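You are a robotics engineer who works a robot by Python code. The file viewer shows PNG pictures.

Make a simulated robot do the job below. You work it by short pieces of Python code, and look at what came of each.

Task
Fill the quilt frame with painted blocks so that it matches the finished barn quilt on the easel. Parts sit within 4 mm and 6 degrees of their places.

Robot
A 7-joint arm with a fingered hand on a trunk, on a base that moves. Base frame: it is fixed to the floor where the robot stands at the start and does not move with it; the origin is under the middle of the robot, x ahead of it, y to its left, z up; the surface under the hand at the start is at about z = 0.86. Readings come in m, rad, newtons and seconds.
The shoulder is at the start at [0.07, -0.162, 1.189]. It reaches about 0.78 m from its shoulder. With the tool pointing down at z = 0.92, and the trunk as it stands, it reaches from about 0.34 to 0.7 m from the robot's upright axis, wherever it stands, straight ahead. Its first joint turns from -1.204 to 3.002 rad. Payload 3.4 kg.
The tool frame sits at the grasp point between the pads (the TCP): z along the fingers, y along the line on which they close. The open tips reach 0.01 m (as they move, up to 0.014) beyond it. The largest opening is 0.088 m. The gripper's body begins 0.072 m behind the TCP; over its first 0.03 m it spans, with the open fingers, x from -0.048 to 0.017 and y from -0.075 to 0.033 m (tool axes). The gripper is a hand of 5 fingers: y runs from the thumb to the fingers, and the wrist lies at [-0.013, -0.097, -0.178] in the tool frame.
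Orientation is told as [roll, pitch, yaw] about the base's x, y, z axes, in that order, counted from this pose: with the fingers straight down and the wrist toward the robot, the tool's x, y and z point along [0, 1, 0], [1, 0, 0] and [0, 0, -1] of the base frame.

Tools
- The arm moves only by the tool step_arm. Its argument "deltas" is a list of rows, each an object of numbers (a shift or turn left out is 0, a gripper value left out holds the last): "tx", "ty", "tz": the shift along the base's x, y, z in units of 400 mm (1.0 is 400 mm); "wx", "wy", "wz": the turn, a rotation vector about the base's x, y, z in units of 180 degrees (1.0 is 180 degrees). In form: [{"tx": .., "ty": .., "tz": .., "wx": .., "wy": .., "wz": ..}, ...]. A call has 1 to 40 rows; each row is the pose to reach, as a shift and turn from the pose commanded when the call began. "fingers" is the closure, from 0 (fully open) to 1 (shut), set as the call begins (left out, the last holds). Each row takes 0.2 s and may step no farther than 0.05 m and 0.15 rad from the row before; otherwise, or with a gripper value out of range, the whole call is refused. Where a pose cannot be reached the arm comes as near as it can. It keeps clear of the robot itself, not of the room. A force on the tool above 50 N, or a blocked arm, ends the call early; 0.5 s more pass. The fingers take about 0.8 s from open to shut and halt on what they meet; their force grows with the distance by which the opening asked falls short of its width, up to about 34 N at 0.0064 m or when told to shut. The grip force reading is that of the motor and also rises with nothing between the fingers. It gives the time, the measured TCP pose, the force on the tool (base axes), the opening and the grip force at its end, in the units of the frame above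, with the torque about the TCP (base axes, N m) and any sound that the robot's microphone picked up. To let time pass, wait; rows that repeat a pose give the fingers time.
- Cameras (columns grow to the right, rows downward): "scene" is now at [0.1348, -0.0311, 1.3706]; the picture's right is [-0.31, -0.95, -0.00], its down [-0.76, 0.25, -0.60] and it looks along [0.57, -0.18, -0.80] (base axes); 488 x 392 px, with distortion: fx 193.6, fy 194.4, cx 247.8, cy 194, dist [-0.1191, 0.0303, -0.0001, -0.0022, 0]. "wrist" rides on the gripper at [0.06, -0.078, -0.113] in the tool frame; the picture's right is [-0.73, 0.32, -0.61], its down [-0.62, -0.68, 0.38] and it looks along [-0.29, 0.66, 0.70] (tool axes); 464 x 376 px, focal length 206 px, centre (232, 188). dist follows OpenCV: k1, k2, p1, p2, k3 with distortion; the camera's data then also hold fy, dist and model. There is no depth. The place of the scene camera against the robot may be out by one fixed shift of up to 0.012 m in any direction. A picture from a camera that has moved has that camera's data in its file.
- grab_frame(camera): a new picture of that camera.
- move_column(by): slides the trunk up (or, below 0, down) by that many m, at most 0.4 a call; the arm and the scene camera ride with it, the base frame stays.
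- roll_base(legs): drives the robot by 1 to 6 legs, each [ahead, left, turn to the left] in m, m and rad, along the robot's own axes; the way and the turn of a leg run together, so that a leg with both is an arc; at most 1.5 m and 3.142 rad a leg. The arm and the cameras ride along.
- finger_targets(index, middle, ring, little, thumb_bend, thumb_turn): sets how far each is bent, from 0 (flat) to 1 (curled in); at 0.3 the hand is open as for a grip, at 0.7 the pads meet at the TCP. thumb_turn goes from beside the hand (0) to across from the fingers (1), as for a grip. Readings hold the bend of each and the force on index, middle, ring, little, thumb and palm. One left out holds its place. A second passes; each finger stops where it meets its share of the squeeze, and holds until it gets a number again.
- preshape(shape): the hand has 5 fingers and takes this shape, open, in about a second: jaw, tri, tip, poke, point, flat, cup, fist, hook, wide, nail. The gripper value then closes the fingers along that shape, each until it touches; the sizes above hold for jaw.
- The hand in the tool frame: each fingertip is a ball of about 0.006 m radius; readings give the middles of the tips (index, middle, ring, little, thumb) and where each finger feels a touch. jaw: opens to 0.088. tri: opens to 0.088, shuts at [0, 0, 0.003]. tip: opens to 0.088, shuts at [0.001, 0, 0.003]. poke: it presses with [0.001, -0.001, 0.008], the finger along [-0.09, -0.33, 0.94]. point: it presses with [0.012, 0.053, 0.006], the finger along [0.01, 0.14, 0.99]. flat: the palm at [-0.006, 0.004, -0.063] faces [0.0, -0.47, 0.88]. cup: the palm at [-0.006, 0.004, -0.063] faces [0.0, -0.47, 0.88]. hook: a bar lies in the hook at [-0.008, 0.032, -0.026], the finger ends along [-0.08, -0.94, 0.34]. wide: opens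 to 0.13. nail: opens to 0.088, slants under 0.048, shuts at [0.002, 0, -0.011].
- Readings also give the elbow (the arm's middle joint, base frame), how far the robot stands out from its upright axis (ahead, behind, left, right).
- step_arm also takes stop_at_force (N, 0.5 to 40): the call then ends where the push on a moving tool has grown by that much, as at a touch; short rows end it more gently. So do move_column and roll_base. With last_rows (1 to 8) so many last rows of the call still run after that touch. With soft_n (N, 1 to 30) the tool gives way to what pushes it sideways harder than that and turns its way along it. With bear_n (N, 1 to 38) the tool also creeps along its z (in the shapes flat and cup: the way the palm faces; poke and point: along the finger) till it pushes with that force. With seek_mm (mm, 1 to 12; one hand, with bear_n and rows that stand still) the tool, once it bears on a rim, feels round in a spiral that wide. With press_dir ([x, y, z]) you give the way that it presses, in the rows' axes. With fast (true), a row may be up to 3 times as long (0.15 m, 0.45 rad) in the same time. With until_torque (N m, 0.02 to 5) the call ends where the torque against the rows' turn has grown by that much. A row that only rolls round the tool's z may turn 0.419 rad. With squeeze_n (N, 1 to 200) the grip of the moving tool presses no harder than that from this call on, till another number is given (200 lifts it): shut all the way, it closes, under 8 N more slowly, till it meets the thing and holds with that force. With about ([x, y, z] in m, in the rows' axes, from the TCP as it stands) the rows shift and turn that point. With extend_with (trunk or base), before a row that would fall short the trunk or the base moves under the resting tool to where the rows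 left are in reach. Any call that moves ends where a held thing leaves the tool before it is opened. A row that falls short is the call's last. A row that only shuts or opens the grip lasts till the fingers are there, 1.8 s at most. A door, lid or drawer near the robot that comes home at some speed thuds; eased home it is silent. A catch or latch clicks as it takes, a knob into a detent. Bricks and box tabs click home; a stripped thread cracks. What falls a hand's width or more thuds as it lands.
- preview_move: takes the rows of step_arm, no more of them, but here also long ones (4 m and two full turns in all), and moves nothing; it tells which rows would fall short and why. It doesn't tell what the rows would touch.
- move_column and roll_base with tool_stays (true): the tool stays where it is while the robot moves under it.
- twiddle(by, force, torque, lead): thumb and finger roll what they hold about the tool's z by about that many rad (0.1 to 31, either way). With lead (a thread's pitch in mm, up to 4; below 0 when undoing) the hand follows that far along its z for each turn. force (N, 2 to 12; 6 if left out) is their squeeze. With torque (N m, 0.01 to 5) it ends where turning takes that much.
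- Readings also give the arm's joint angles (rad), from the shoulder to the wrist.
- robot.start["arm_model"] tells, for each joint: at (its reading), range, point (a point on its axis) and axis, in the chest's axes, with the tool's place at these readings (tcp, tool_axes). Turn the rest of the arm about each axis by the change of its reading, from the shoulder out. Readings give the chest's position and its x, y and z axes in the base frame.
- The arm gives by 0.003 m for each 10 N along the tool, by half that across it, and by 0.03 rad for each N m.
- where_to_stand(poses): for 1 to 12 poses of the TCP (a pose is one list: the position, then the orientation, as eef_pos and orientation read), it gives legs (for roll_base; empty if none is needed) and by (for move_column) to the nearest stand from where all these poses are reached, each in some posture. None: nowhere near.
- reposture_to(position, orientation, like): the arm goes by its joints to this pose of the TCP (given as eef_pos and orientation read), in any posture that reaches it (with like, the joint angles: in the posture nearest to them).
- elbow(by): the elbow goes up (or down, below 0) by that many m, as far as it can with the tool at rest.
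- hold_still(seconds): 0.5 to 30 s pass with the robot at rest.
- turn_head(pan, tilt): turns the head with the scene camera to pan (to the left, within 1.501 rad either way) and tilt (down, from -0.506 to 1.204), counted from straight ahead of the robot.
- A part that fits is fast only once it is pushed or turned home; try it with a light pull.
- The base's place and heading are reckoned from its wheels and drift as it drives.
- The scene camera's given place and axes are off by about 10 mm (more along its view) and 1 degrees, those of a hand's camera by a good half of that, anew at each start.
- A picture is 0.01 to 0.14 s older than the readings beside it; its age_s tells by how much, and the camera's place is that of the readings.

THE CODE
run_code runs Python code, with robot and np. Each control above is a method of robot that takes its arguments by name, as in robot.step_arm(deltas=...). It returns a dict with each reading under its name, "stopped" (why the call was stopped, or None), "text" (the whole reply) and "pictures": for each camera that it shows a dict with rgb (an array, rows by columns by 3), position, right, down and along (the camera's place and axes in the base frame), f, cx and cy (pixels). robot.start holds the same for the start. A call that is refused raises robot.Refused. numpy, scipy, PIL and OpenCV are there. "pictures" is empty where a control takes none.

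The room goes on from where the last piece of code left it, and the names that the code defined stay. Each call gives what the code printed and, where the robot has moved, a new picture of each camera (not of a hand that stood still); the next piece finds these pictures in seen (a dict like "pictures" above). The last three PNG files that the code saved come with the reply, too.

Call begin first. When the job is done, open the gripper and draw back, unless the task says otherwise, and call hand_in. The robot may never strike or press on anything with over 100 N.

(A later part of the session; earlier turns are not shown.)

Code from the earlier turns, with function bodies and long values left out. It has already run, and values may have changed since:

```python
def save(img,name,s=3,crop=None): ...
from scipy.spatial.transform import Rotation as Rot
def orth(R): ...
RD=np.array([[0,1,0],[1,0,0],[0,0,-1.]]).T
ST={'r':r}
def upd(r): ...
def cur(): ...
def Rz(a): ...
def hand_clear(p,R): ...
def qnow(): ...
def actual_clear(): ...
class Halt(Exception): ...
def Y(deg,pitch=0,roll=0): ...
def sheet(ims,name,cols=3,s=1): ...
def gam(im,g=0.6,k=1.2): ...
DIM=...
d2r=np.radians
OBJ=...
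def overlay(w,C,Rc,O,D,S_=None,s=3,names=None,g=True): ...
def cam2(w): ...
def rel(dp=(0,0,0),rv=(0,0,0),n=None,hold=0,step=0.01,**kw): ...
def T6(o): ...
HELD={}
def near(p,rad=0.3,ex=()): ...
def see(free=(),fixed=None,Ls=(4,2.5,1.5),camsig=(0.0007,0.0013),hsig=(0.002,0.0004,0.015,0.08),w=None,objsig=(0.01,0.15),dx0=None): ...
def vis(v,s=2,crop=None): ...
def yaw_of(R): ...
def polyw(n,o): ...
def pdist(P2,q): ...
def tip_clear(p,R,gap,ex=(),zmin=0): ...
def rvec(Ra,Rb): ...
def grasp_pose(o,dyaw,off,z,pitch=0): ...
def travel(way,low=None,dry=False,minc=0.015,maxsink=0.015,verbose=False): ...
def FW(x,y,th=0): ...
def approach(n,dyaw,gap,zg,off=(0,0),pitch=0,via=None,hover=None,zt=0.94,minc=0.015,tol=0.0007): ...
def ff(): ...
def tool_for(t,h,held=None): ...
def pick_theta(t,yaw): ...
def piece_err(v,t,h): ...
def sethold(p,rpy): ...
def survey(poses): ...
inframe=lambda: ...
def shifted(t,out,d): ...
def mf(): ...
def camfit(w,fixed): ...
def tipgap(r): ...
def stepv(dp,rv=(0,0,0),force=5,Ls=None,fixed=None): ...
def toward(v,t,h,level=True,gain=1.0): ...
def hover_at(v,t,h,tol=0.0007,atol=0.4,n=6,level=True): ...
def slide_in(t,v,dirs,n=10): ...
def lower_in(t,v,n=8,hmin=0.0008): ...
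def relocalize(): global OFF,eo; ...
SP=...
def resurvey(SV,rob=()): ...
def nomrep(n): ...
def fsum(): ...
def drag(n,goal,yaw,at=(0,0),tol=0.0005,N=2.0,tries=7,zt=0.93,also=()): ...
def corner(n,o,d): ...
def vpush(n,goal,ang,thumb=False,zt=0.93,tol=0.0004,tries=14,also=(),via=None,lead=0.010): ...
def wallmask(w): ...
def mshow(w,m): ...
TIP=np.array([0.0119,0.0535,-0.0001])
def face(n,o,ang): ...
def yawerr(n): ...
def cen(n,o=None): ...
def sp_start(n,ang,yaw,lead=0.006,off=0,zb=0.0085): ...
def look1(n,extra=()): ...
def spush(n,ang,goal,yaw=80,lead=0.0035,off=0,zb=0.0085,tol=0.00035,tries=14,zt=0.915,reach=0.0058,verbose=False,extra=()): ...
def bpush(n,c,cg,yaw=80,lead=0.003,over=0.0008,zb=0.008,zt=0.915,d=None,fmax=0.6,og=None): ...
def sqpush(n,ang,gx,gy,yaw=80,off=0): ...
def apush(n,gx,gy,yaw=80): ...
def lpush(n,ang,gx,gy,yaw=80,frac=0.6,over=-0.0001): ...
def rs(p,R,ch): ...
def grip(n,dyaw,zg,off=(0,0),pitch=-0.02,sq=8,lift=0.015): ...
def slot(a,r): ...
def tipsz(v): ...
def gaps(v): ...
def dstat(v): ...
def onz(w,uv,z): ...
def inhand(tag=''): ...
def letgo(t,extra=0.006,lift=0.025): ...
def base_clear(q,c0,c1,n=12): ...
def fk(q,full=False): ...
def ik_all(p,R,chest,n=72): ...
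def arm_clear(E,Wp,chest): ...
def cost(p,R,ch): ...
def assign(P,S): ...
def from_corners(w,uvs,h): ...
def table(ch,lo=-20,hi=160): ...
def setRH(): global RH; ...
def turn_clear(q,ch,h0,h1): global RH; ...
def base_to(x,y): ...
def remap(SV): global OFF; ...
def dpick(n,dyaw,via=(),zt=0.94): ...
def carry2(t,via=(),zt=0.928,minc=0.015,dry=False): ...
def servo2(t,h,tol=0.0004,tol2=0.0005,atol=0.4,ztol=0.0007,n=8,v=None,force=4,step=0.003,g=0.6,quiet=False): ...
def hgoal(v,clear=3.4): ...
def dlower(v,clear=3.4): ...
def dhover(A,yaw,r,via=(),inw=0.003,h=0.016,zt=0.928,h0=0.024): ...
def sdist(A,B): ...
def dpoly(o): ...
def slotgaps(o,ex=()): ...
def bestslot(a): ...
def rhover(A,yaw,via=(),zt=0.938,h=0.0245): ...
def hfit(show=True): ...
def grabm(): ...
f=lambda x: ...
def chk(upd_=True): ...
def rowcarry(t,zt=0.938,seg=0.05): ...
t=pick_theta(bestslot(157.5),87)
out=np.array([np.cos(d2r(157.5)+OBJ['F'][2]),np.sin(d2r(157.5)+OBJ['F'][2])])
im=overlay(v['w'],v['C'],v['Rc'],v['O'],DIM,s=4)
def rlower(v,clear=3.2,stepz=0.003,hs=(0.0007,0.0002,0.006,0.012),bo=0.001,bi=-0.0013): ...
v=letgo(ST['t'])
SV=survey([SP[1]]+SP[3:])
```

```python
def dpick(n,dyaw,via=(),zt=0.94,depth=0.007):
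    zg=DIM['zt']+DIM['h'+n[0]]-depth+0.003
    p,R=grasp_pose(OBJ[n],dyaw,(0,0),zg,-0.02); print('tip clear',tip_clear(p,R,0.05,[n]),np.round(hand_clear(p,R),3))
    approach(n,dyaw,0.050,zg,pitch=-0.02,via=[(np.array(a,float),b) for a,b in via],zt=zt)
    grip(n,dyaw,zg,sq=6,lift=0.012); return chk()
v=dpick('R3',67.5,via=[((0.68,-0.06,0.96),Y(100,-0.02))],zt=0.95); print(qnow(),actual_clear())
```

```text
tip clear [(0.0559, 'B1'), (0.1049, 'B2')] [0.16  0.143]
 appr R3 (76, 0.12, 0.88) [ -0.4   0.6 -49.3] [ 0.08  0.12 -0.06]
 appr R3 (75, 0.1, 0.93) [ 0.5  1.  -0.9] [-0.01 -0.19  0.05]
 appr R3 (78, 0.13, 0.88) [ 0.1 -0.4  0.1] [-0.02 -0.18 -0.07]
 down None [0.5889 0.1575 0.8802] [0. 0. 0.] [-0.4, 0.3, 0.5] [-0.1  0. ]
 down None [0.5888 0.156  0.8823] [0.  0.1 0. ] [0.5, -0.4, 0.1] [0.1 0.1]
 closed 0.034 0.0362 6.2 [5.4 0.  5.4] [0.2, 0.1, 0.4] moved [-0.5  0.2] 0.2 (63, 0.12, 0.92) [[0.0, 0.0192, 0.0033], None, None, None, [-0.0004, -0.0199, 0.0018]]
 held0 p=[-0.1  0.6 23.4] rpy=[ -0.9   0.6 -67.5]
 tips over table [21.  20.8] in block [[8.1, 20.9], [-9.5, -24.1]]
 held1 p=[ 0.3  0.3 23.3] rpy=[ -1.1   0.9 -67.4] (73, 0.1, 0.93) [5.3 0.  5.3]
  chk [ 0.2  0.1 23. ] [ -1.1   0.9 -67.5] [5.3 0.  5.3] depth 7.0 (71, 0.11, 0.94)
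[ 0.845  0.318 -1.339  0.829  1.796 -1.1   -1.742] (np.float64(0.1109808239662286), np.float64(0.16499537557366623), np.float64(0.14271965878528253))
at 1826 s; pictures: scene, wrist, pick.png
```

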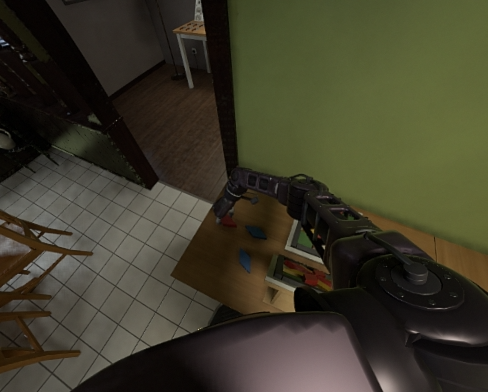

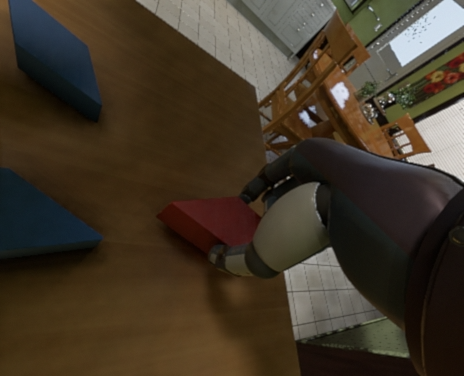

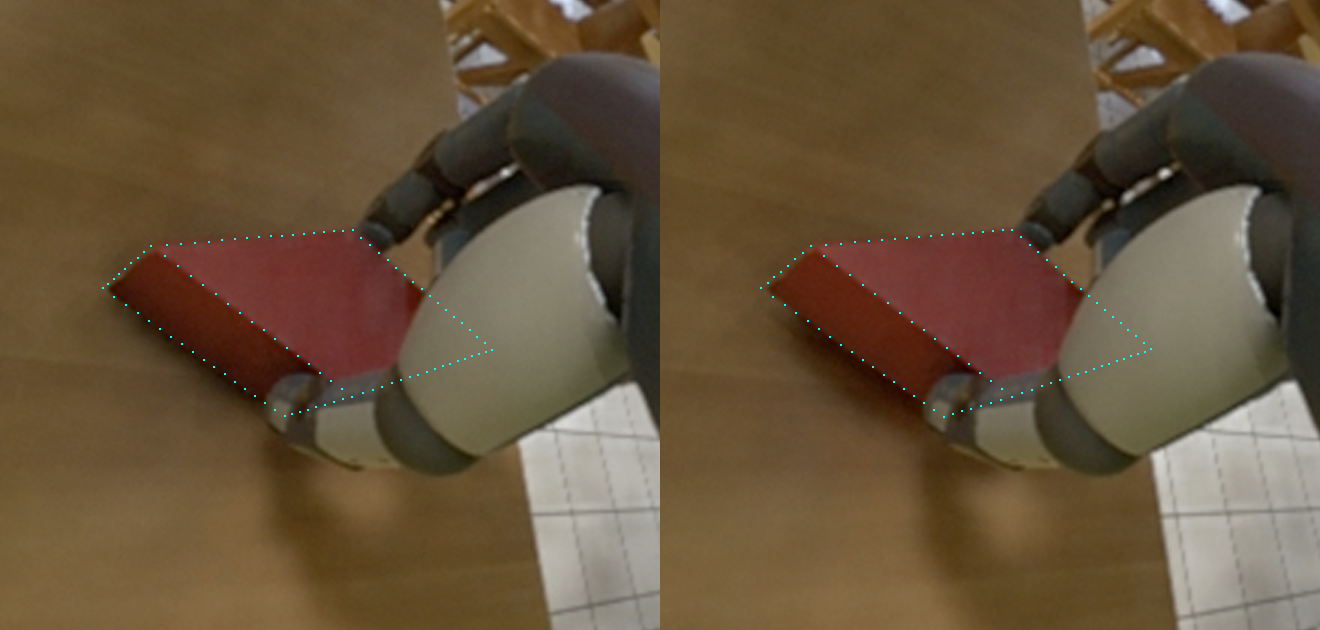

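```python
def rowgo(p,R,seg=0.05):
    while True:
        pc,Rc=cur(); dp=np.asarray(p)-pc; rv=rvec(Rc,R); k=max(np.linalg.norm(dp)/seg,np.linalg.norm(rv)/0.2,1)
        r=rel(dp/k,rv/k,step=0.005,hold=1,stop_at_force=8)
        if r['stopped'] or 'short' in r['text']: raise Halt(r['text'][-400:])
        v=chk(upd_=False); ac=actual_clear(); print('     ',cur()[0].round(3),np.round(ac,3),qnow().round(2))
        if min(ac)<0.03: raise Halt(f'clearance {ac}')
        if k==1: return v
sethold((0.1,0.3,23.4),(-1.1,0.9,-67.5))
t=pick_theta(bestslot(247.5),132); ST['t']=t; out=np.array([np.cos(d2r(247.5)+OBJ['F'][2]),np.sin(d2r(247.5)+OBJ['F'][2])]); ST['out']=out
p,R=tool_for(t,0); print(p,np.degrees(yaw_of(R)),[np.round(hand_clear(np.array([0.66,y,0.938]),R),3) for y in (0.05,-0.05,-0.15,-0.28)])
rowgo(np.r_[cur()[0][:2],0.92],cur()[1]); rowgo((0.655,0.06,0.93),R); rowgo((0.66,-0.04,0.938),R)
v=rowgo(np.r_[p[:2],0.938],R); save(vis(v,2),'v.png',1)
```

```text
247.5 off nominal [-0.9 -1.5] -0.34 {'R1': 4.18, 'R4': 2.15, 'Y3': 1.47, 'Y4': 1.26, 'G1': 1.48, 'T3': 1.26, 'K4': 2.02}
[ 0.6627 -0.2797  0.8944] 131.7414430405522 [array([0.167, 0.08 ]), array([0.112, 0.074]), array([0.105, 0.068]), array([0.111, 0.06 ])]
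  chk [ 0.3  0.3 23.1] [ -0.8   0.9 -67.5] [5.3 0.  5.4] depth 6.9 (72, 0.11, 0.94)
      [0.588 0.156 0.921] [0.129 0.175 0.144] [ 0.89  0.4  -1.39  1.    1.81 -1.08 -1.62]
  chk [ 0.3  0.2 23.1] [ -1.    0.9 -67.5] [5.3 0.  5.3] depth 6.9 (70, 0.08, 0.96)
      [0.618 0.115 0.925] [0.137 0.166 0.116] [ 0.85  0.55 -1.34  1.1   1.82 -1.04 -1.57]
  chk [-0.1  0.6 23.9] [ -1.4   0.6 -67.6] [5.3 0.  5.3] depth 6.1 (74, 0.11, 0.93)
      [0.645 0.073 0.929] [0.144 0.164 0.094] [ 0.8   0.69 -1.29  1.19  1.84 -1.   -1.54]
  chk [-0.1  0.6 23.7] [ -1.3   0.7 -67.7] [5.2 0.  5.3] depth 6.3 (74, 0.12, 0.95)
      [0.656 0.06  0.93 ] [0.149 0.164 0.086] [ 0.8   0.73 -1.3   1.2   1.88 -0.96 -1.54]
  chk [ 0.1  0.2 23.2] [ -1.5   0.5 -67.7] [5.3 0.  5.2] depth 6.8 (75, 0.15, 0.87)
      [0.658 0.011 0.934] [0.153 0.142 0.081] [ 0.74  0.86 -1.27  1.3   1.9  -0.96 -1.58]
  chk [ 0.6  0.6 23.5] [ -0.6   1.1 -67. ] [5.3 0.  5.2] depth 6.5 (72, 0.15, 0.88)
      [ 0.659 -0.04   0.939] [0.159 0.117 0.075] [ 0.68  0.98 -1.23  1.36  1.96 -0.98 -1.67]
  chk [ 0.5  0.6 23.5] [ -0.6   1.1 -67.1] [5.3 0.1 5.3] depth 6.5 (72, 0.16, 0.89)
      [ 0.661 -0.039  0.937] [0.159 0.118 0.074] [ 0.67  0.98 -1.23  1.36  1.96 -0.97 -1.67]
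  chk [ 0.   0.4 23.3] [ -0.9   0.6 -67.5] [5.3 0.  5.3] depth 6.7 (72, 0.12, 0.93)
      [ 0.66  -0.09   0.936] [0.165 0.102 0.071] [ 0.59  1.09 -1.19  1.39  2.02 -0.98 -1.78]
  chk [-0.1  0.2 23.3] [ -1.5   0.8 -67.7] [5.4 0.1 5.3] depth 6.7 (74, 0.16, 0.92)
      [ 0.662 -0.14   0.938] [0.173 0.105 0.067] [ 0.53  1.19 -1.2   1.39  2.13 -0.98 -1.93]
  chk [ 0.4 -0.  23. ] [ -1.3   0.9 -67.4] [5.2 0.  5.3] depth 7.0 (68, 0.18, 0.99)
      [ 0.662 -0.189  0.937] [0.178 0.107 0.064] [ 0.45  1.26 -1.17  1.35  2.21 -1.01 -2.07]
  chk [ 0.2  0.4 23.5] [ -1.1   0.9 -67.3] [5.2 0.  5.3] depth 6.5 (70, 0.09, 0.94)
      [ 0.663 -0.24   0.938] [0.182 0.111 0.059] [ 0.36  1.32 -1.14  1.26  2.32 -1.06 -2.24]
  chk [ 0.1  0.3 23.2] [ -0.7   0.2 -67.8] [5.3 0.  5.3] depth 6.8 (68, 0.11, 0.97)
      [ 0.662 -0.28   0.938] [0.184 0.112 0.057] [ 0.29  1.34 -1.13  1.18  2.4  -1.1  -2.37]
at 1852 s; pictures: scene, wrist, v.png
```

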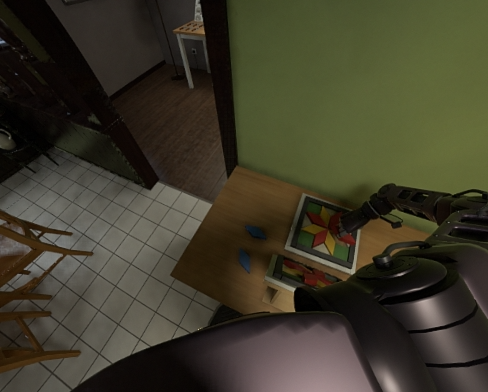

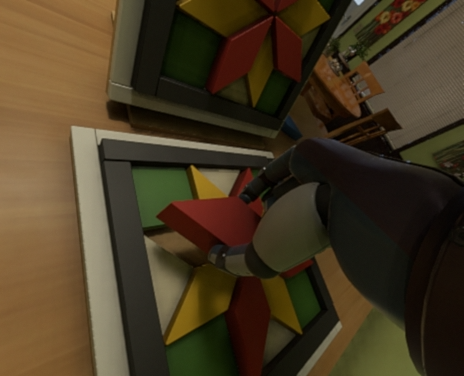

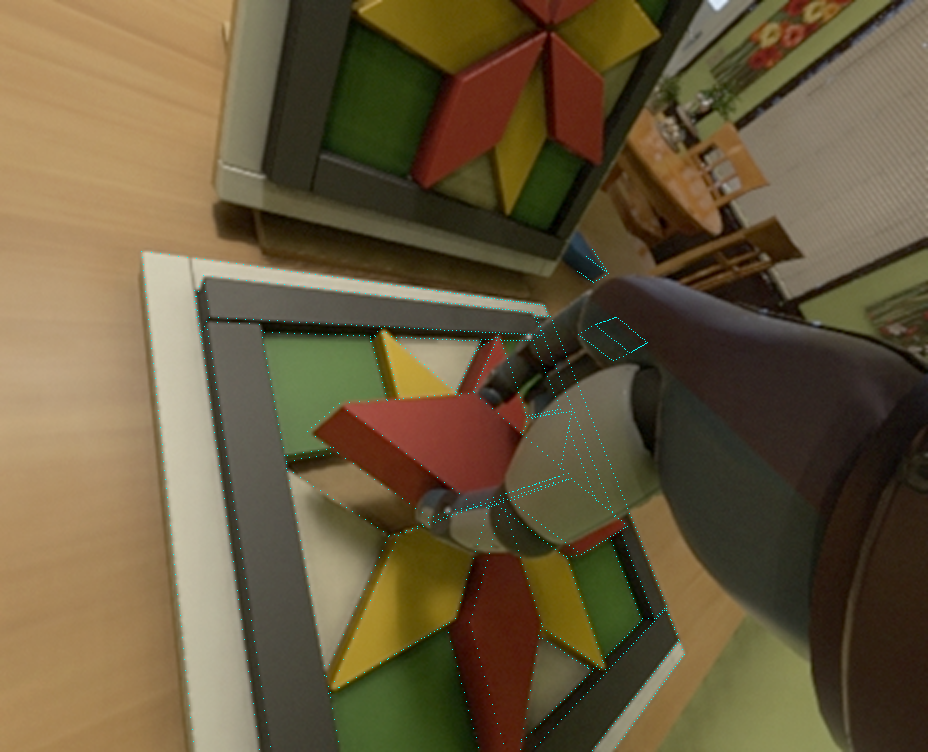

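```python
sethold((0.15,0.35,23.4),(-1.0,0.7,-67.5))
v=servo2(shifted(t,out,0.0006),0.032,tol=0.0008,tol2=0.001,atol=0.7,step=0.006,n=5,ztol=0.002)
v=servo2(shifted(t,out,0.0006),0.024,tol=0.0005,tol2=0.0007,atol=0.4,step=0.003,ztol=0.0012,n=7,v=v); dstat(v)
if not v.get('stopped'):
    v=rlower(v,bo=0.0006,bi=-0.0008); print(v['ok'])
```

```text
s h=32.0 [  0.6  -1.1 -11. ] 0.23 tilt [ 0.4 -0.3] hand [ 0.2  0.4 23.4] (69, 0.14, 0.97) [5.3 0.  5.3] [-0.4, -0.2, -0.7]
  s h=32.0 [-0.5  0.8 -0.8] 0.34 tilt [ 0.2 -0.3] hand [ 0.2  0.3 23.4] (69, 0.13, 0.93) [5.3 0.1 5.2] [-0.8, 0.4, -0.6]
  s h=24.0 [-0.5  0.8 -8.8] 0.34 tilt [ 0.2 -0.3] hand [ 0.2  0.3 23.4] (69, 0.13, 0.93) [5.3 0.1 5.2] [-0.8, 0.4, -0.6]
  s h=24.0 [ 0.5 -0.6  0.3] 0.34 tilt [ 0.2 -0.3] hand [ 0.3  0.3 23.4] (69, 0.13, 0.99) [5.2 0.1 5.3] [0.0, 0.2, -1.4]
  s h=24.0 [-0.6  0.5 -0.1] -0.24 tilt [ 0.2 -0.3] hand [ 0.2  0.4 23.4] (68, 0.09, 0.99) [5.3 0.  5.3] [-1.1, -0.2, -0.6]
   tips clear [19.7, 19.2] gaps {'R1': 3.3, 'R4': 1.5, 'Y1': 4.8, 'Y2': 4.6, 'Y3': 1.2, 'Y4': 1.5, 'G1': 2.1, 'T3': 0.7, 'K4': 1.1} h 24.1
goal h 8.1
  h 21.6 [ 0.9 -0.3] -0.22 dtilt [-0.1 -0.2] hand [ 0.3  0.3 23.4] (67, 0.16, 0.97) [5.3 0.1 5.3] [ 0.2 -0.  -0.5] min gap -0.0 
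  h 18.5 [ 0.2 -0.4] 0.33 dtilt [-0.2 -0.2] hand [ 0.4  0.3 23.4] (67, 0.16, 0.94) [5.2 0.  5.3] [ 0.1  0.  -0.3] min gap 0.6 
  h 14.5 [ 1.8 -0.2] 0.28 dtilt [0.  0.1] hand [ 0.4  0.2 23.4] (69, 0.13, 0.94) [5.2 0.  5.4] [ 0.1  0.3 -0.2] min gap 0.6 
  h 14.0 [ 1.2 -0.8] -0.24 dtilt [-0.   0.1] hand [ 0.4  0.3 23.4] (66, 0.1, 0.94) [5.4 0.1 5.3] [-0.5 -0.1 -0.5] min gap 0.5 
  h 13.5 [0.1 0.6] -0.23 dtilt [0.  0.2] hand [ 0.4  0.3 23.4] (69, 0.12, 0.9) [5.3 0.  5.3] [ 0.  -0.  -0.4] min gap 0.8 
  h 14.5 [-0.   0.8] -0.28 dtilt [-0.   0.3] hand [ 0.3  0.4 23.4] (68, 0.11, 0.91) [5.4 0.  5.3] [ 0.3 -0.1 -0.7] min gap 0.6 
  h 14.8 [0.5 0.5] 0.26 dtilt [ 0.1 -0.2] hand [ 0.4  0.3 23.4] (68, 0.14, 0.94) [5.3 0.  5.2] [ 0.  -0.1 -0.4] min gap 0.7 
  h 11.1 [-0.1 -0.6] 0.24 dtilt [4.4 0.9] hand [ 0.4  0.2 23.4] (66, 0.11, 0.92) [5.3 0.  5.3] [ 0.2 -0.1 -0.2] min gap 0.4 
  touch? [-0.06 -0.21 -0.09]
   tips clear [6.8, 6.2] gaps {'R1': 3.5, 'R4': 0.4, 'Y1': 3.7, 'Y2': 4.2, 'Y3': 1.5, 'Y4': 0.5, 'G1': 1.0, 'T3': 2.2, 'K4': 2.5} h 11.1
False
at 1867 s; pictures: scene, wrist, v.png
```

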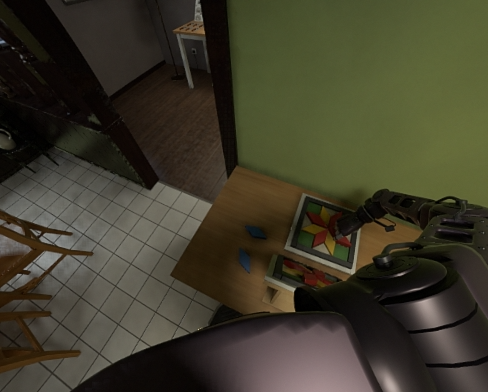

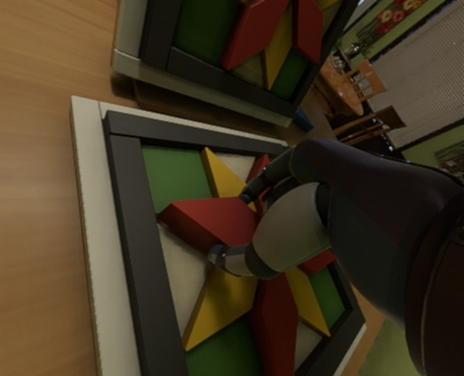

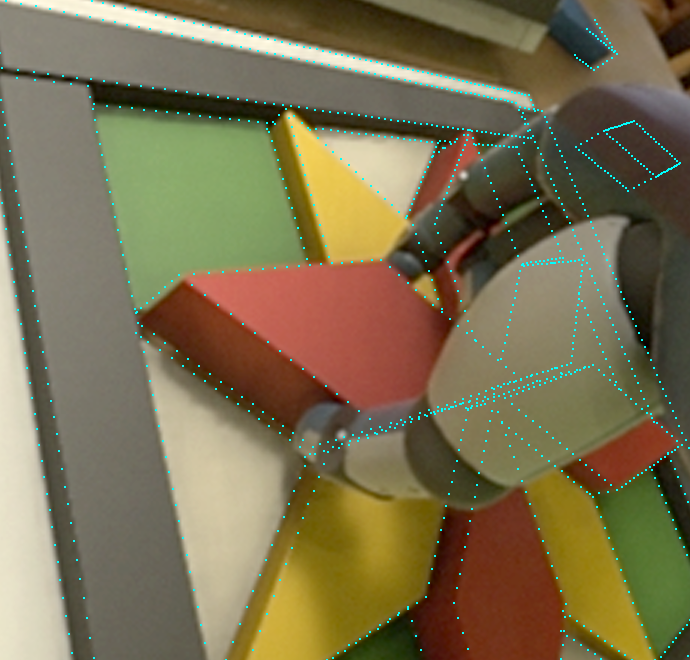

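```python
hg=hgoal(v,3.3)
v=servo2(shifted(t,out,-0.0005),hg,tol=0.0006,tol2=0.0008,atol=0.6,step=0.0015,ztol=0.0007,n=6,v=v,force=3.5); dstat(v); F=mf(); print(v['ok'],F)
if v['ok'] and F[2]<0.6:
    v=letgo(t)
```

```text
s h=8.2 [-0.4 -0.6 -2.9] 0.24 tilt [ 0.4 -0.3] hand [ 0.4  0.2 23.4] (66, 0.11, 0.92) [5.3 0.  5.3] [-0.3, -0.2, -0.1]
  s h=8.2 [ 0.   1.  -1.4] 0.19 tilt [ 0.3 -0.3] hand [ 0.5  0.2 23.4] (70, 0.1, 0.93) [5.4 0.  5.3] [-0.4, 0.3, 1.2]
  s h=8.2 [ 0.  -0.2 -0.5] 0.03 tilt [-0.2 -0.1] hand [ 0.6 -0.2 23.4] (72, 0.16, 0.71) [5.2 0.  5.3] [-1.1, 0.4, -0.2]
  s h=8.2 [-0.5 -1.6  0.3] 0.16 tilt [ 0.4 -0.4] hand [ 0.4  0.3 23.4] (54, 0.08, 0.93) [5.3 0.  5.4] [0.3, 0.1, 0.1]
  s h=8.2 [-0.4  0.7 -0.3] 0.18 tilt [ 0.2 -0.2] hand [ 0.5  0.1 23.4] (70, 0.1, 0.96) [5.3 0.  5.3] [0.2, -1.0, -0.9]
  s h=8.2 [-0.2  0.  -0.6] 0.08 tilt [-0.3 -0. ] hand [ 0.6 -0.2 23.3] (72, 0.16, 0.71) [5.3 0.  5.3] [-0.1, -0.2, -0.6]
  s h=8.2 [ 0.2 -0.4  0.1] 0.06 tilt [-0.3 -0.1] hand [ 0.5 -0.1 23.3] (72, 0.14, 0.68) [5.3 0.  5.3] [0.3, 0.2, -1.4]
   tips clear [3.8, 3.1] gaps {'R1': 3.7, 'R4': 1.0, 'Y1': 4.3, 'Y2': 4.6, 'Y3': 1.7, 'Y4': 0.8, 'G1': 1.2, 'T3': 1.8, 'K4': 1.8} h 8.1
False [-0.13 -0.24 -0.35]
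at 1874 s; pictures: scene, wrist
```

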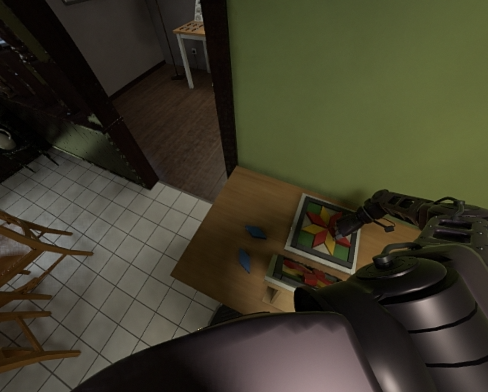

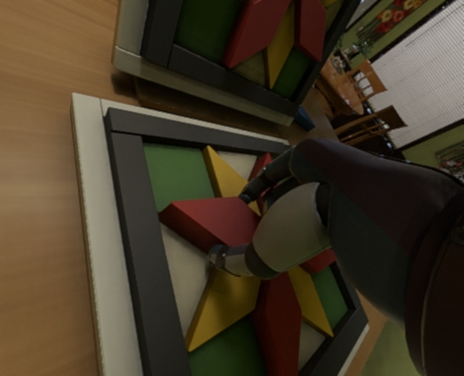

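```python
v=letgo(t)
rel((0,0,0.02),hold=1)
SV=survey([SP[1],SP[0],SP[2]]+SP[3:]); resurvey(SV,rob=('R3',))
sheet([overlay(w,*cam2(w),OBJ,DIM,s=2,names=['F']+inframe()) for w in (SV[0],SV[1],SV[3],SV[4])],'sv.png',2)
```

```text
tips clear [3.8, 2.1] gaps {'R1': 2.8, 'R4': 1.4, 'Y1': 4.8, 'Y2': 4.2, 'Y3': 0.8, 'Y4': 1.7, 'G1': 2.0, 'T3': 0.9, 'K4': 1.5} h 8.9
  eased [1.7 0.1 1.7] [-0.6 -0.1 -8.9]
  sound []
 released R3: in frame [-20.2 -47.8] err [0.56 1.46] mm -0.85 deg (45, 0.07, 0.98) [0.  0.1 0. ] [-0.5, -0.1, 1.0]
 lifted None R3: in frame [-19.9 -48. ] err [0.8  1.29] mm -1.24 deg (53, 0.18, 0.96)
R3 at [-19.9 -48. ] off nominal [-0.1 -0.2] |0.2| mm -1.6 deg
2.5 7038 mad 0.153
2 7047 mad 0.15
1.5 6977 mad 0.145
F [ 0.6857 -0.2308 -0.05  ]
R1 at [ 49.1 -22. ] off nominal [ 1.3 -2.2] |2.5| mm -0.3 deg 288 0.12
R2 at [22.  49.7] off nominal [2.2 1.9] |2.9| mm 0.0 deg 306 0.21
R3 at [-20.1 -48.3] off nominal [-0.3 -0.5] |0.6| mm -1.3 deg 477 0.17
R4 at [-45.7  19. ] off nominal [ 2.1 -0.8] |2.2| mm -1.1 deg 408 0.13
Y1 at [-19.7  49.1] off nominal [0.1 1.3] |1.3| mm -1.0 deg 296 0.16
Y2 at [49.5 19.3] off nominal [ 1.7 -0.5] |1.8| mm -0.4 deg 252 0.12
Y3 at [ 20.2 -50.7] off nominal [ 0.4 -2.9] |2.9| mm -0.2 deg 196 0.18
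Y4 at [-49.7 -20.8] off nominal [-1.9 -1. ] |2.2| mm -1.0 deg 428 0.14
G1 at [-69.3 -69.1] off nominal [-1.7 -1.5] |2.3| mm -0.1 deg 276 0.19
G2 at [-69.5  68.3] off nominal [-1.9  0.7] |2.0| mm 1.1 deg 167 0.3
G3 at [69.4 69. ] off nominal [1.8 1.4] |2.3| mm 0.0 deg 147 0.09
G4 at [ 69.1 -69.3] off nominal [ 1.5 -1.7] |2.3| mm -0.0 deg 49 0.05
T1 at [-77.    0.4] off nominal [-1.2  0.5] |1.3| mm -0.6 deg 190 0.19
T2 at [77.6  0. ] off nominal [ 1.8 -0. ] |1.8| mm -0.3 deg 63 0.05
T3 at [ -0.7 -77.4] off nominal [-0.7 -1.6] |1.8| mm -0.3 deg 114 0.13
T4 at [ 0.1 77.7] off nominal [0.1 1.9] |1.9| mm 0.0 deg 141 0.07
K1 at [ -9.2 106.6] off nominal [0.8 1. ] |1.3| mm 0.0 deg 589 0.18
K2 at [-106.8   -9.7] off nominal [-1.2  0.3] |1.2| mm -0.1 deg 654 0.19
K3 at [106.3   9.6] off nominal [ 0.7 -0.4] |0.8| mm -0.0 deg 352 0.11
K4 at [   9.6 -106.6] off nominal [-0.4 -1. ] |1.1| mm 0.1 deg 460 0.22
at 1895 s; pictures: scene, wrist, put.png, sv.png
```

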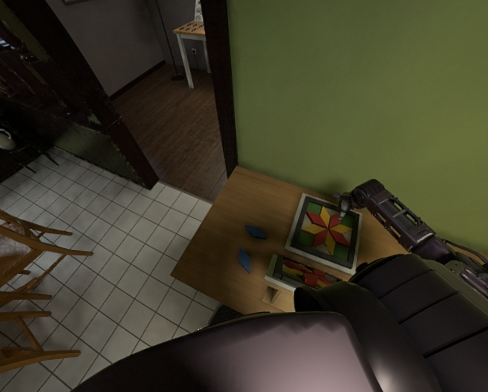

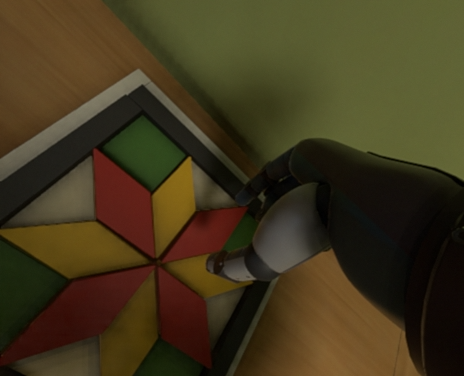

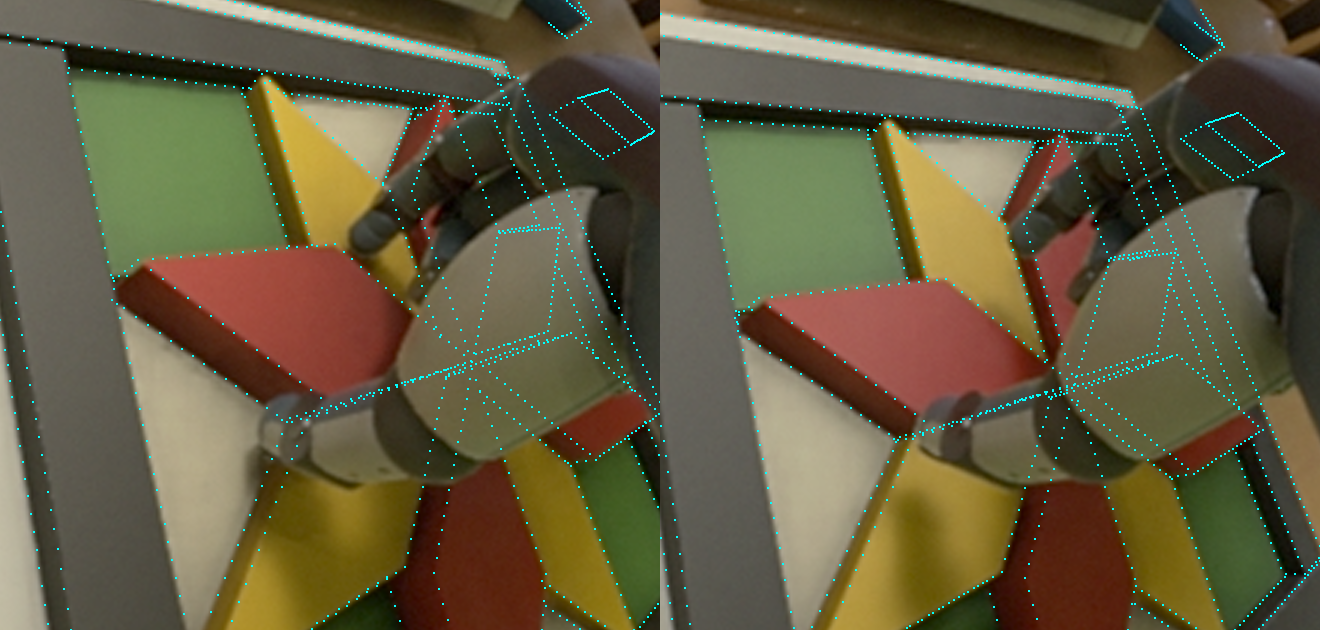

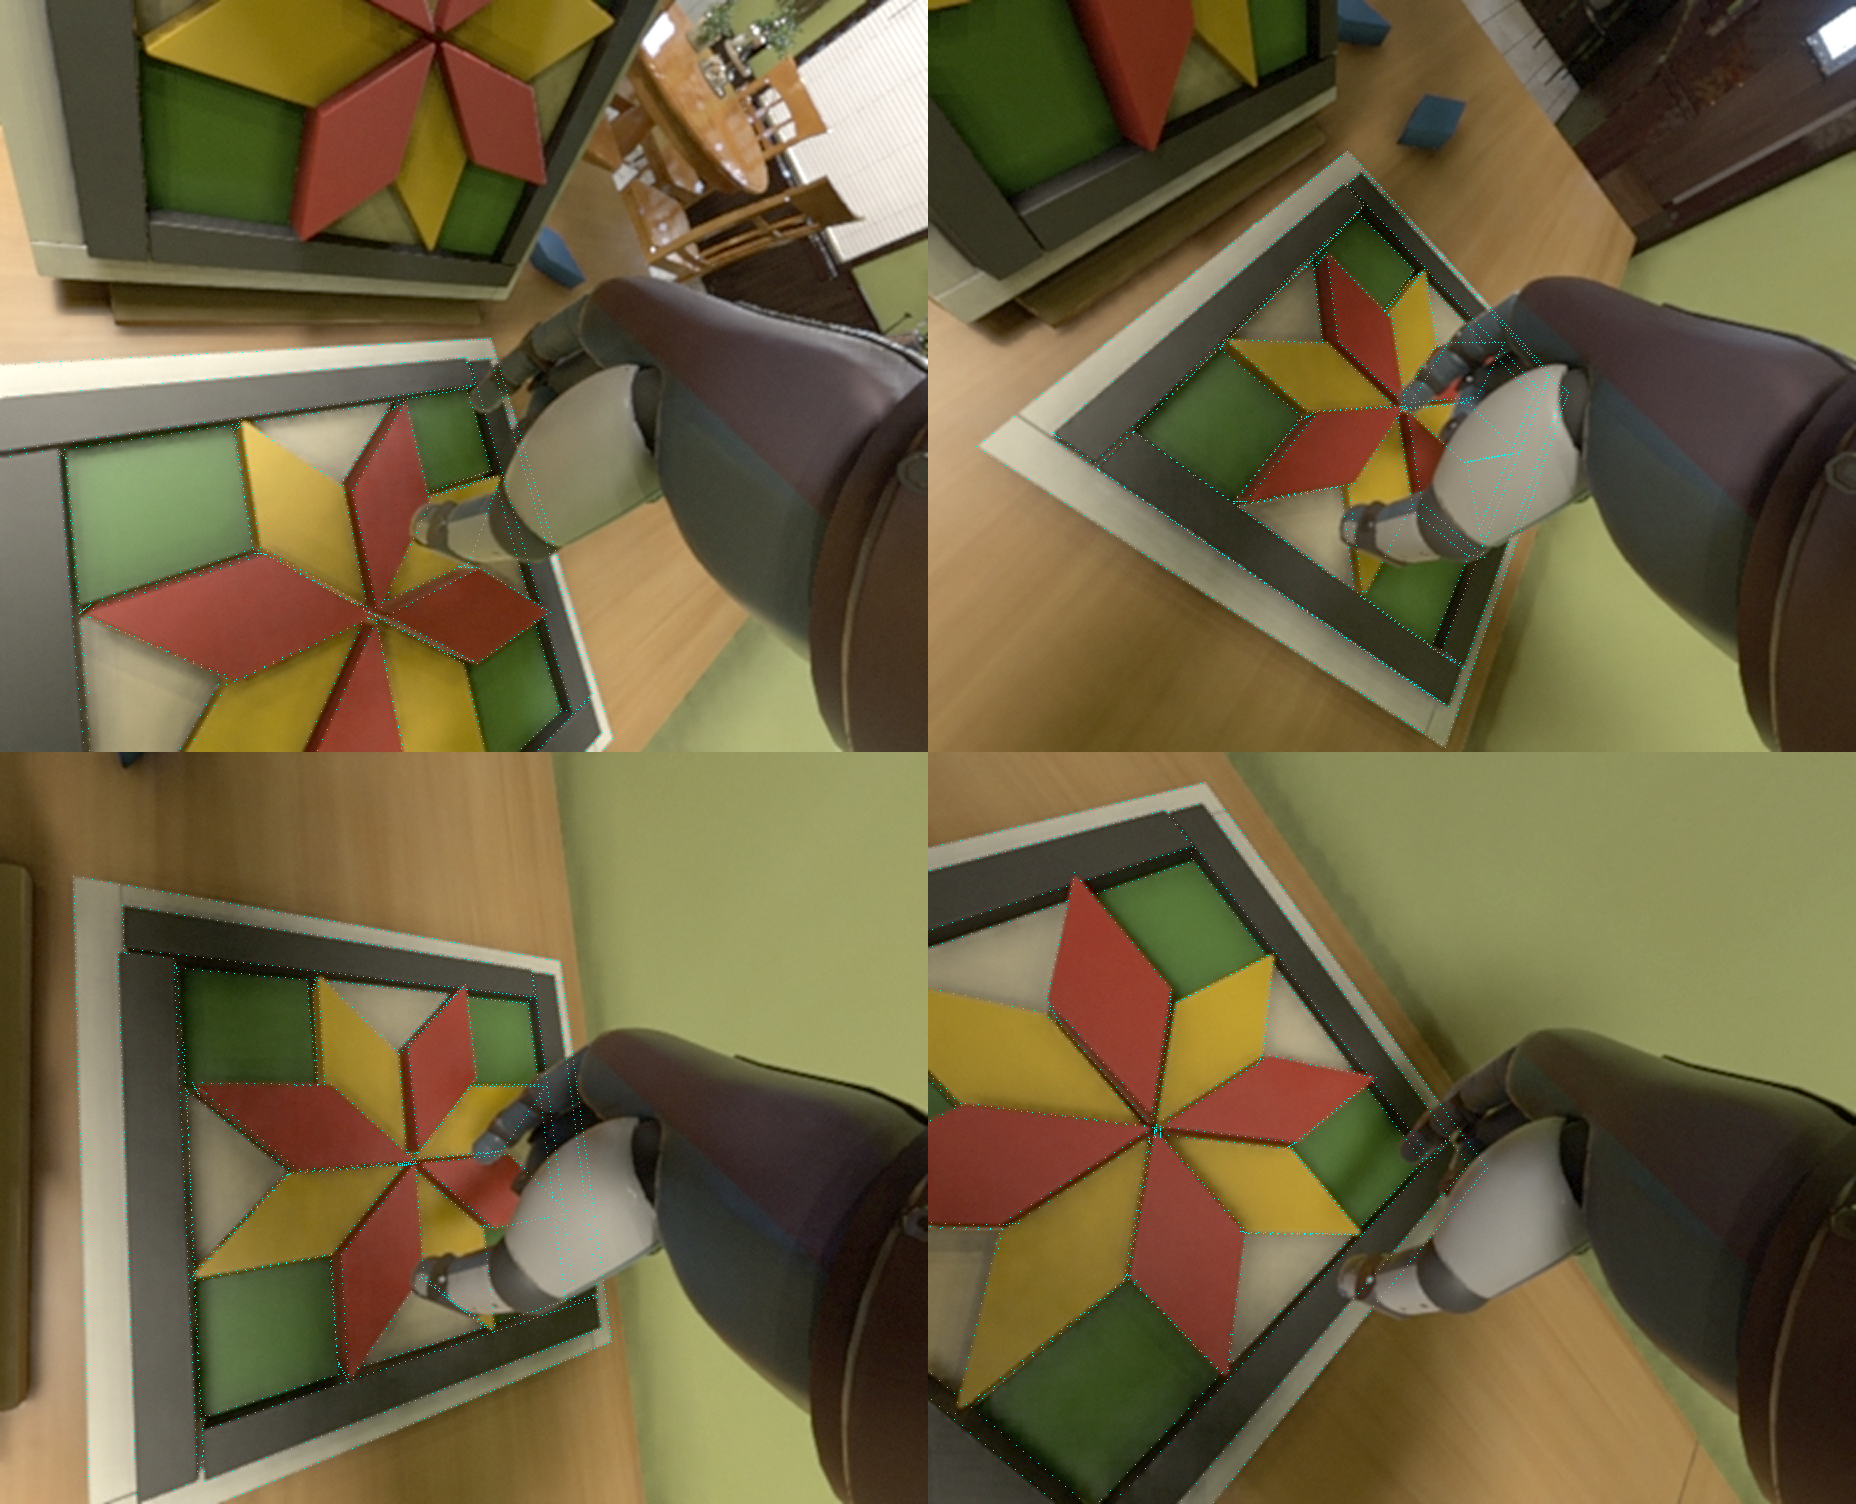

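```python
travel([(np.array([0.71,-0.27,0.97]),Y(80,0.0))]); upd(robot.preshape(shape='point'))
def bpush(n,c,cg,yaw=80,lead=0.003,over=0.0,zb=0.021,zt=0.935,d=None,fmax=0.6,og=None):
    d=np.r_[d,0]; R=Y(yaw,0.14); z=DIM['ff']+zb; b=np.r_[c,z]-d*(0.0057+lead); e=np.r_[cg,z]-d*(0.0057-over); p=b-R@TIP; pc,Rc=cur()
    cl=min((pdist(polyw(m,OBJ[m]),b[:2])-0.006,m) for m in inframe() if m!=n and DIM['h'+m[0]]>zb-0.008); print('start clear',cl)
    if cl[0]<0.003: raise Halt(f'start too near {cl}')
    way=[(np.r_[pc[:2],zt],Rc)] if pc[2]<zt-0.008 else []
    travel(way+[(np.r_[p[:2],zt],R)],low=(p,R))
    def ball():
        v=see(fixed=near(cur()[0],0.3,[n]),Ls=(3,2,1.5)); return v['p']+v['R']@TIP
    r=rel(b+[0,0,0.016]-ball(),hold=2,step=0.008,stop_at_force=3.5)
    r=rel(b+[0,0,0.004]-ball(),hold=2,step=0.004,stop_at_force=3.5); q=ball()
    if r['stopped'] or ff()[0]>0.6: print(ff(),r['force'],(q-b)*1000); raise Halt('touch on the way down')
    r=rel((b+[0,0,0.0004]-q)*[0.6,0.6,1],hold=2,n=3,stop_at_force=3.5); q=ball()
    if r['stopped'] or ff()[0]>0.6: print(ff(),r['force'],(q-b)*1000); raise Halt('touch on the way down')
    s=np.cross([0,0,1],d); log=[]; L=(cg-c)@d[:2]; sl=((cg-c)@s[:2])/max(L,0.001)
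    for k in range(14):
        u=(q-(np.r_[c,z]-d*0.0057))@d; log.append((float(round(u*1000,1)),float(round((q-b)@s*1000,1)),float(round((q[2]-DIM['ff'])*1000,1)),float(ff()[0])))
        if (e-q)@d<0.0003 or ff()[0]>fmax: break
        adv=min((e-q)@d,0.0015 if (e-q)@d>0.0025 else 0.0006); side=np.clip(u+adv,0,L)*sl-(q-b)@s
        r=rel(d*adv+s*np.clip(side,-0.001,0.001)*0.6+[0,0,(z-q[2])*0.5],n=2,hold=2,stop_at_force=4); q=ball()
        if r['stopped']: log.append(r['stopped']); break
    rel(-d*0.003+[0,0,0.001],n=2,hold=1); rel((0,0,0.03),hold=1)
    if og is not None: OBJ[n]=og
    print(n,'L %.1f'%(L*1000),log)
def dpush(n,ang,dx,dy,off=0,zb=0.021,over=0.0,lead=0.0035):
    mv=Rz(OBJ['F'][2])[:2,:2]@np.array([dx,dy])/1000; c,d=face(n,OBJ[n],ang); c=c+np.array([-d[1],d[0]])*off
    bpush(n,c,c+mv,80,d=d,og=OBJ[n]+np.r_[mv,0],zb=zb,over=over,lead=lead)
dpush('R2',180,-1.6,0,off=-0.002,zb=0.022)
dpush('R1',90,0,1.6,off=-0.003,zb=0.022,over=-0.0002)
rel((0,0,0.01),hold=1); SV=survey(SP[3:]); resurvey(SV,rob=('R1','R2'))
```

```text
start clear (0.007051484037452526, 'Y2')
R2 L 1.6 [(-3.4, -0.2, 23.3, 0.0), (-2.9, 0.1, 22.7, 0.1), (-1.5, 0.3, 21.4, 0.0), (-0.5, -0.3, 21.8, 0.1), (0.4, 0.1, 21.5, 0.1), (1.2, -0.7, 22.3, 0.0), (1.9, -0.2, 22.5, 0.1)]
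start clear (0.006403506883771356, 'Y3')
R1 L 1.6 [(-4.2, -1.2, 22.9, 0.0), (-2.8, -0.6, 22.2, 0.0), (-1.6, -0.9, 22.5, 0.0), (0.0, 0.6, 20.8, 0.1), (-0.2, 0.1, 22.1, 0.1), (0.7, -0.1, 22.3, 0.0), (1.0, 0.8, 22.5, 0.0), (1.3, 0.1, 21.4, 0.1)]
2.5 4114 mad 0.127
2 4096 mad 0.127
1.5 4061 mad 0.122
F [ 0.6855 -0.2311 -0.0498]
R1 at [ 49.  -20.2] off nominal [ 1.2 -0.4] |1.2| mm -0.2 deg 182 0.11
R2 at [21.1 49.8] off nominal [1.3 1.9] |2.4| mm 0.2 deg 223 0.21
R3 at [-20.2 -48.2] off nominal [-0.4 -0.4] |0.6| mm -1.3 deg 250 0.12
R4 at [-45.9  19. ] off nominal [ 1.9 -0.8] |2.1| mm -1.1 deg 212 0.09
Y1 at [-19.8  49.1] off nominal [-0.   1.3] |1.3| mm -1.0 deg 222 0.13
Y2 at [49.3 19.4] off nominal [ 1.5 -0.4] |1.5| mm -0.5 deg 145 0.15
Y3 at [ 20.  -50.4] off nominal [ 0.2 -2.6] |2.6| mm -0.1 deg 148 0.12
Y4 at [-49.9 -20.8] off nominal [-2.1 -1. ] |2.3| mm -1.0 deg 222 0.15
G1 at [-69.3 -69.1] off nominal [-1.7 -1.5] |2.3| mm -0.2 deg 90 0.11
G2 at [-69.4  68.1] off nominal [-1.8  0.5] |1.8| mm 2.2 deg 74 0.46
G3 at [69.3 69. ] off nominal [1.7 1.4] |2.2| mm 0.1 deg 104 0.06
G4 at [ 69.  -69.2] off nominal [ 1.4 -1.6] |2.1| mm -0.2 deg 67 0.1
T1 at [-76.6  -0.5] off nominal [-0.8 -0.4] |0.9| mm -0.9 deg 69 0.37
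T2 at [77.5  0.3] off nominal [1.7 0.3] |1.8| mm -0.2 deg 41 0.04
T3 at [  1.  -77.5] off nominal [ 1.  -1.7] |2.0| mm -0.1 deg 91 0.08
T4 at [-0.  77.7] off nominal [-0.   1.9] |1.9| mm 0.0 deg 95 0.07
K1 at [ -9.1 106.6] off nominal [0.9 1. ] |1.4| mm 0.0 deg 393 0.14
K2 at [-106.9   -9.9] off nominal [-1.3  0.1] |1.3| mm -0.1 deg 234 0.32
K3 at [106.1   9.7] off nominal [ 0.5 -0.3] |0.6| mm -0.1 deg 234 0.11
K4 at [   9.5 -106.5] off nominal [-0.5 -0.9] |1.0| mm 0.1 deg 352 0.19
at 1936 s; pictures: scene, wrist
```

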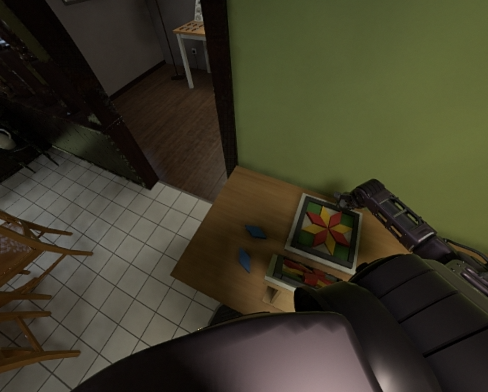

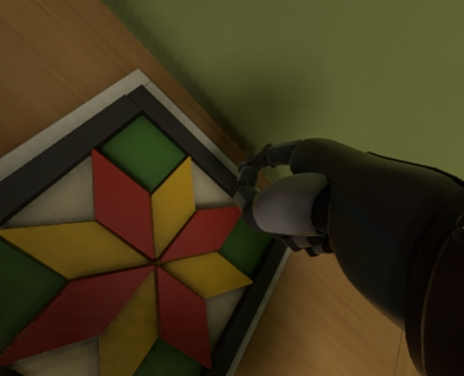

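```python
dpush('Y3',45,0.2,1.7,off=-0.010,zb=0.0205,over=-0.0007,lead=0.0045)
rel((0,0,0.01),hold=1)
OBJ['G2']=FW(-0.0694,0.0684,90)
SP2=[((0.66,-0.17,0.975),Y(135,-0.15)),((0.63,-0.15,0.97),Y(100,-0.1)),((0.70,-0.33,0.97),Y(100,-0.15)),((0.75,-0.36,0.96),Y(60,-0.3)),((0.76,-0.28,0.97),Y(20,-0.3))]
for p_,R_ in SP2: print(np.round(hand_clear(np.array(p_),R_),3))
SV=survey([SP[1],SP2[0],SP2[1],SP[2],SP[0],SP2[2],SP[4],SP2[3],SP2[4],SP[5],SP[3]]); resurvey(SV,rob=('Y3',))
```

```text
start clear (0.012783922929252461, 'K4')
Y3 L 1.3 [(-5.0, 0.9, 20.7, 0.0), (-3.0, 1.1, 21.4, 0.1), (-0.9, -0.2, 21.2, 0.1), (-0.9, -0.3, 21.2, 0.0), (-0.2, -1.3, 19.8, 0.1), (0.2, -0.6, 20.1, 0.0), (0.5, 0.1, 20.3, 0.1)]
[0.126 0.046]
[0.107 0.138]
[0.178 0.055]
[0.194 0.048]
[0.141 0.048]
2.5 12716 mad 0.158
2 12713 mad 0.151
1.5 12603 mad 0.147
F [ 0.6856 -0.231  -0.0504]
R1 at [ 49.1 -20.3] off nominal [ 1.3 -0.5] |1.4| mm -0.2 deg 558 0.11
R2 at [21.4 49.7] off nominal [1.6 1.9] |2.5| mm 0.2 deg 604 0.2
R3 at [-20.  -48.2] off nominal [-0.2 -0.4] |0.4| mm -1.3 deg 763 0.18
R4 at [-45.8  19. ] off nominal [ 2.  -0.8] |2.1| mm -1.0 deg 768 0.15
Y1 at [-19.7  49.1] off nominal [0.1 1.3] |1.3| mm -1.0 deg 501 0.2
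Y2 at [49.6 19.4] off nominal [ 1.8 -0.4] |1.9| mm -0.4 deg 368 0.18
Y3 at [ 21.6 -49.4] off nominal [ 1.8 -1.6] |2.4| mm 0.3 deg 627 0.16
Y4 at [-49.8 -20.8] off nominal [-2. -1.] |2.2| mm -0.9 deg 662 0.17
G1 at [-69.2 -69.2] off nominal [-1.6 -1.6] |2.3| mm -0.1 deg 360 0.18
G2 at [-69.3  68.5] off nominal [-1.7  0.9] |1.9| mm 0.7 deg 254 0.24
G3 at [69.4 69. ] off nominal [1.8 1.4] |2.3| mm 0.1 deg 252 0.08
G4 at [ 69.1 -69. ] off nominal [ 1.5 -1.4] |2.1| mm 0.2 deg 158 0.17
T1 at [-77.    0.5] off nominal [-1.2  0.6] |1.4| mm -0.6 deg 307 0.14
T2 at [77.6 -0.2] off nominal [ 1.8 -0.3] |1.8| mm -0.3 deg 112 0.06
T3 at [ -0.4 -77.5] off nominal [-0.4 -1.7] |1.8| mm -0.2 deg 259 0.11
T4 at [-0.  77.7] off nominal [-0.   1.9] |1.9| mm 0.0 deg 238 0.1
K1 at [ -9.1 106.5] off nominal [0.9 0.9] |1.3| mm 0.1 deg 1014 0.17
K2 at [-106.7   -9.7] off nominal [-1.1  0.3] |1.2| mm -0.1 deg 1079 0.19
K3 at [106.3   9.7] off nominal [ 0.7 -0.3] |0.8| mm -0.0 deg 690 0.14
K4 at [   9.6 -106.5] off nominal [-0.4 -0.9] |1.0| mm 0.1 deg 905 0.16
at 2002 s; pictures: scene, wrist
```

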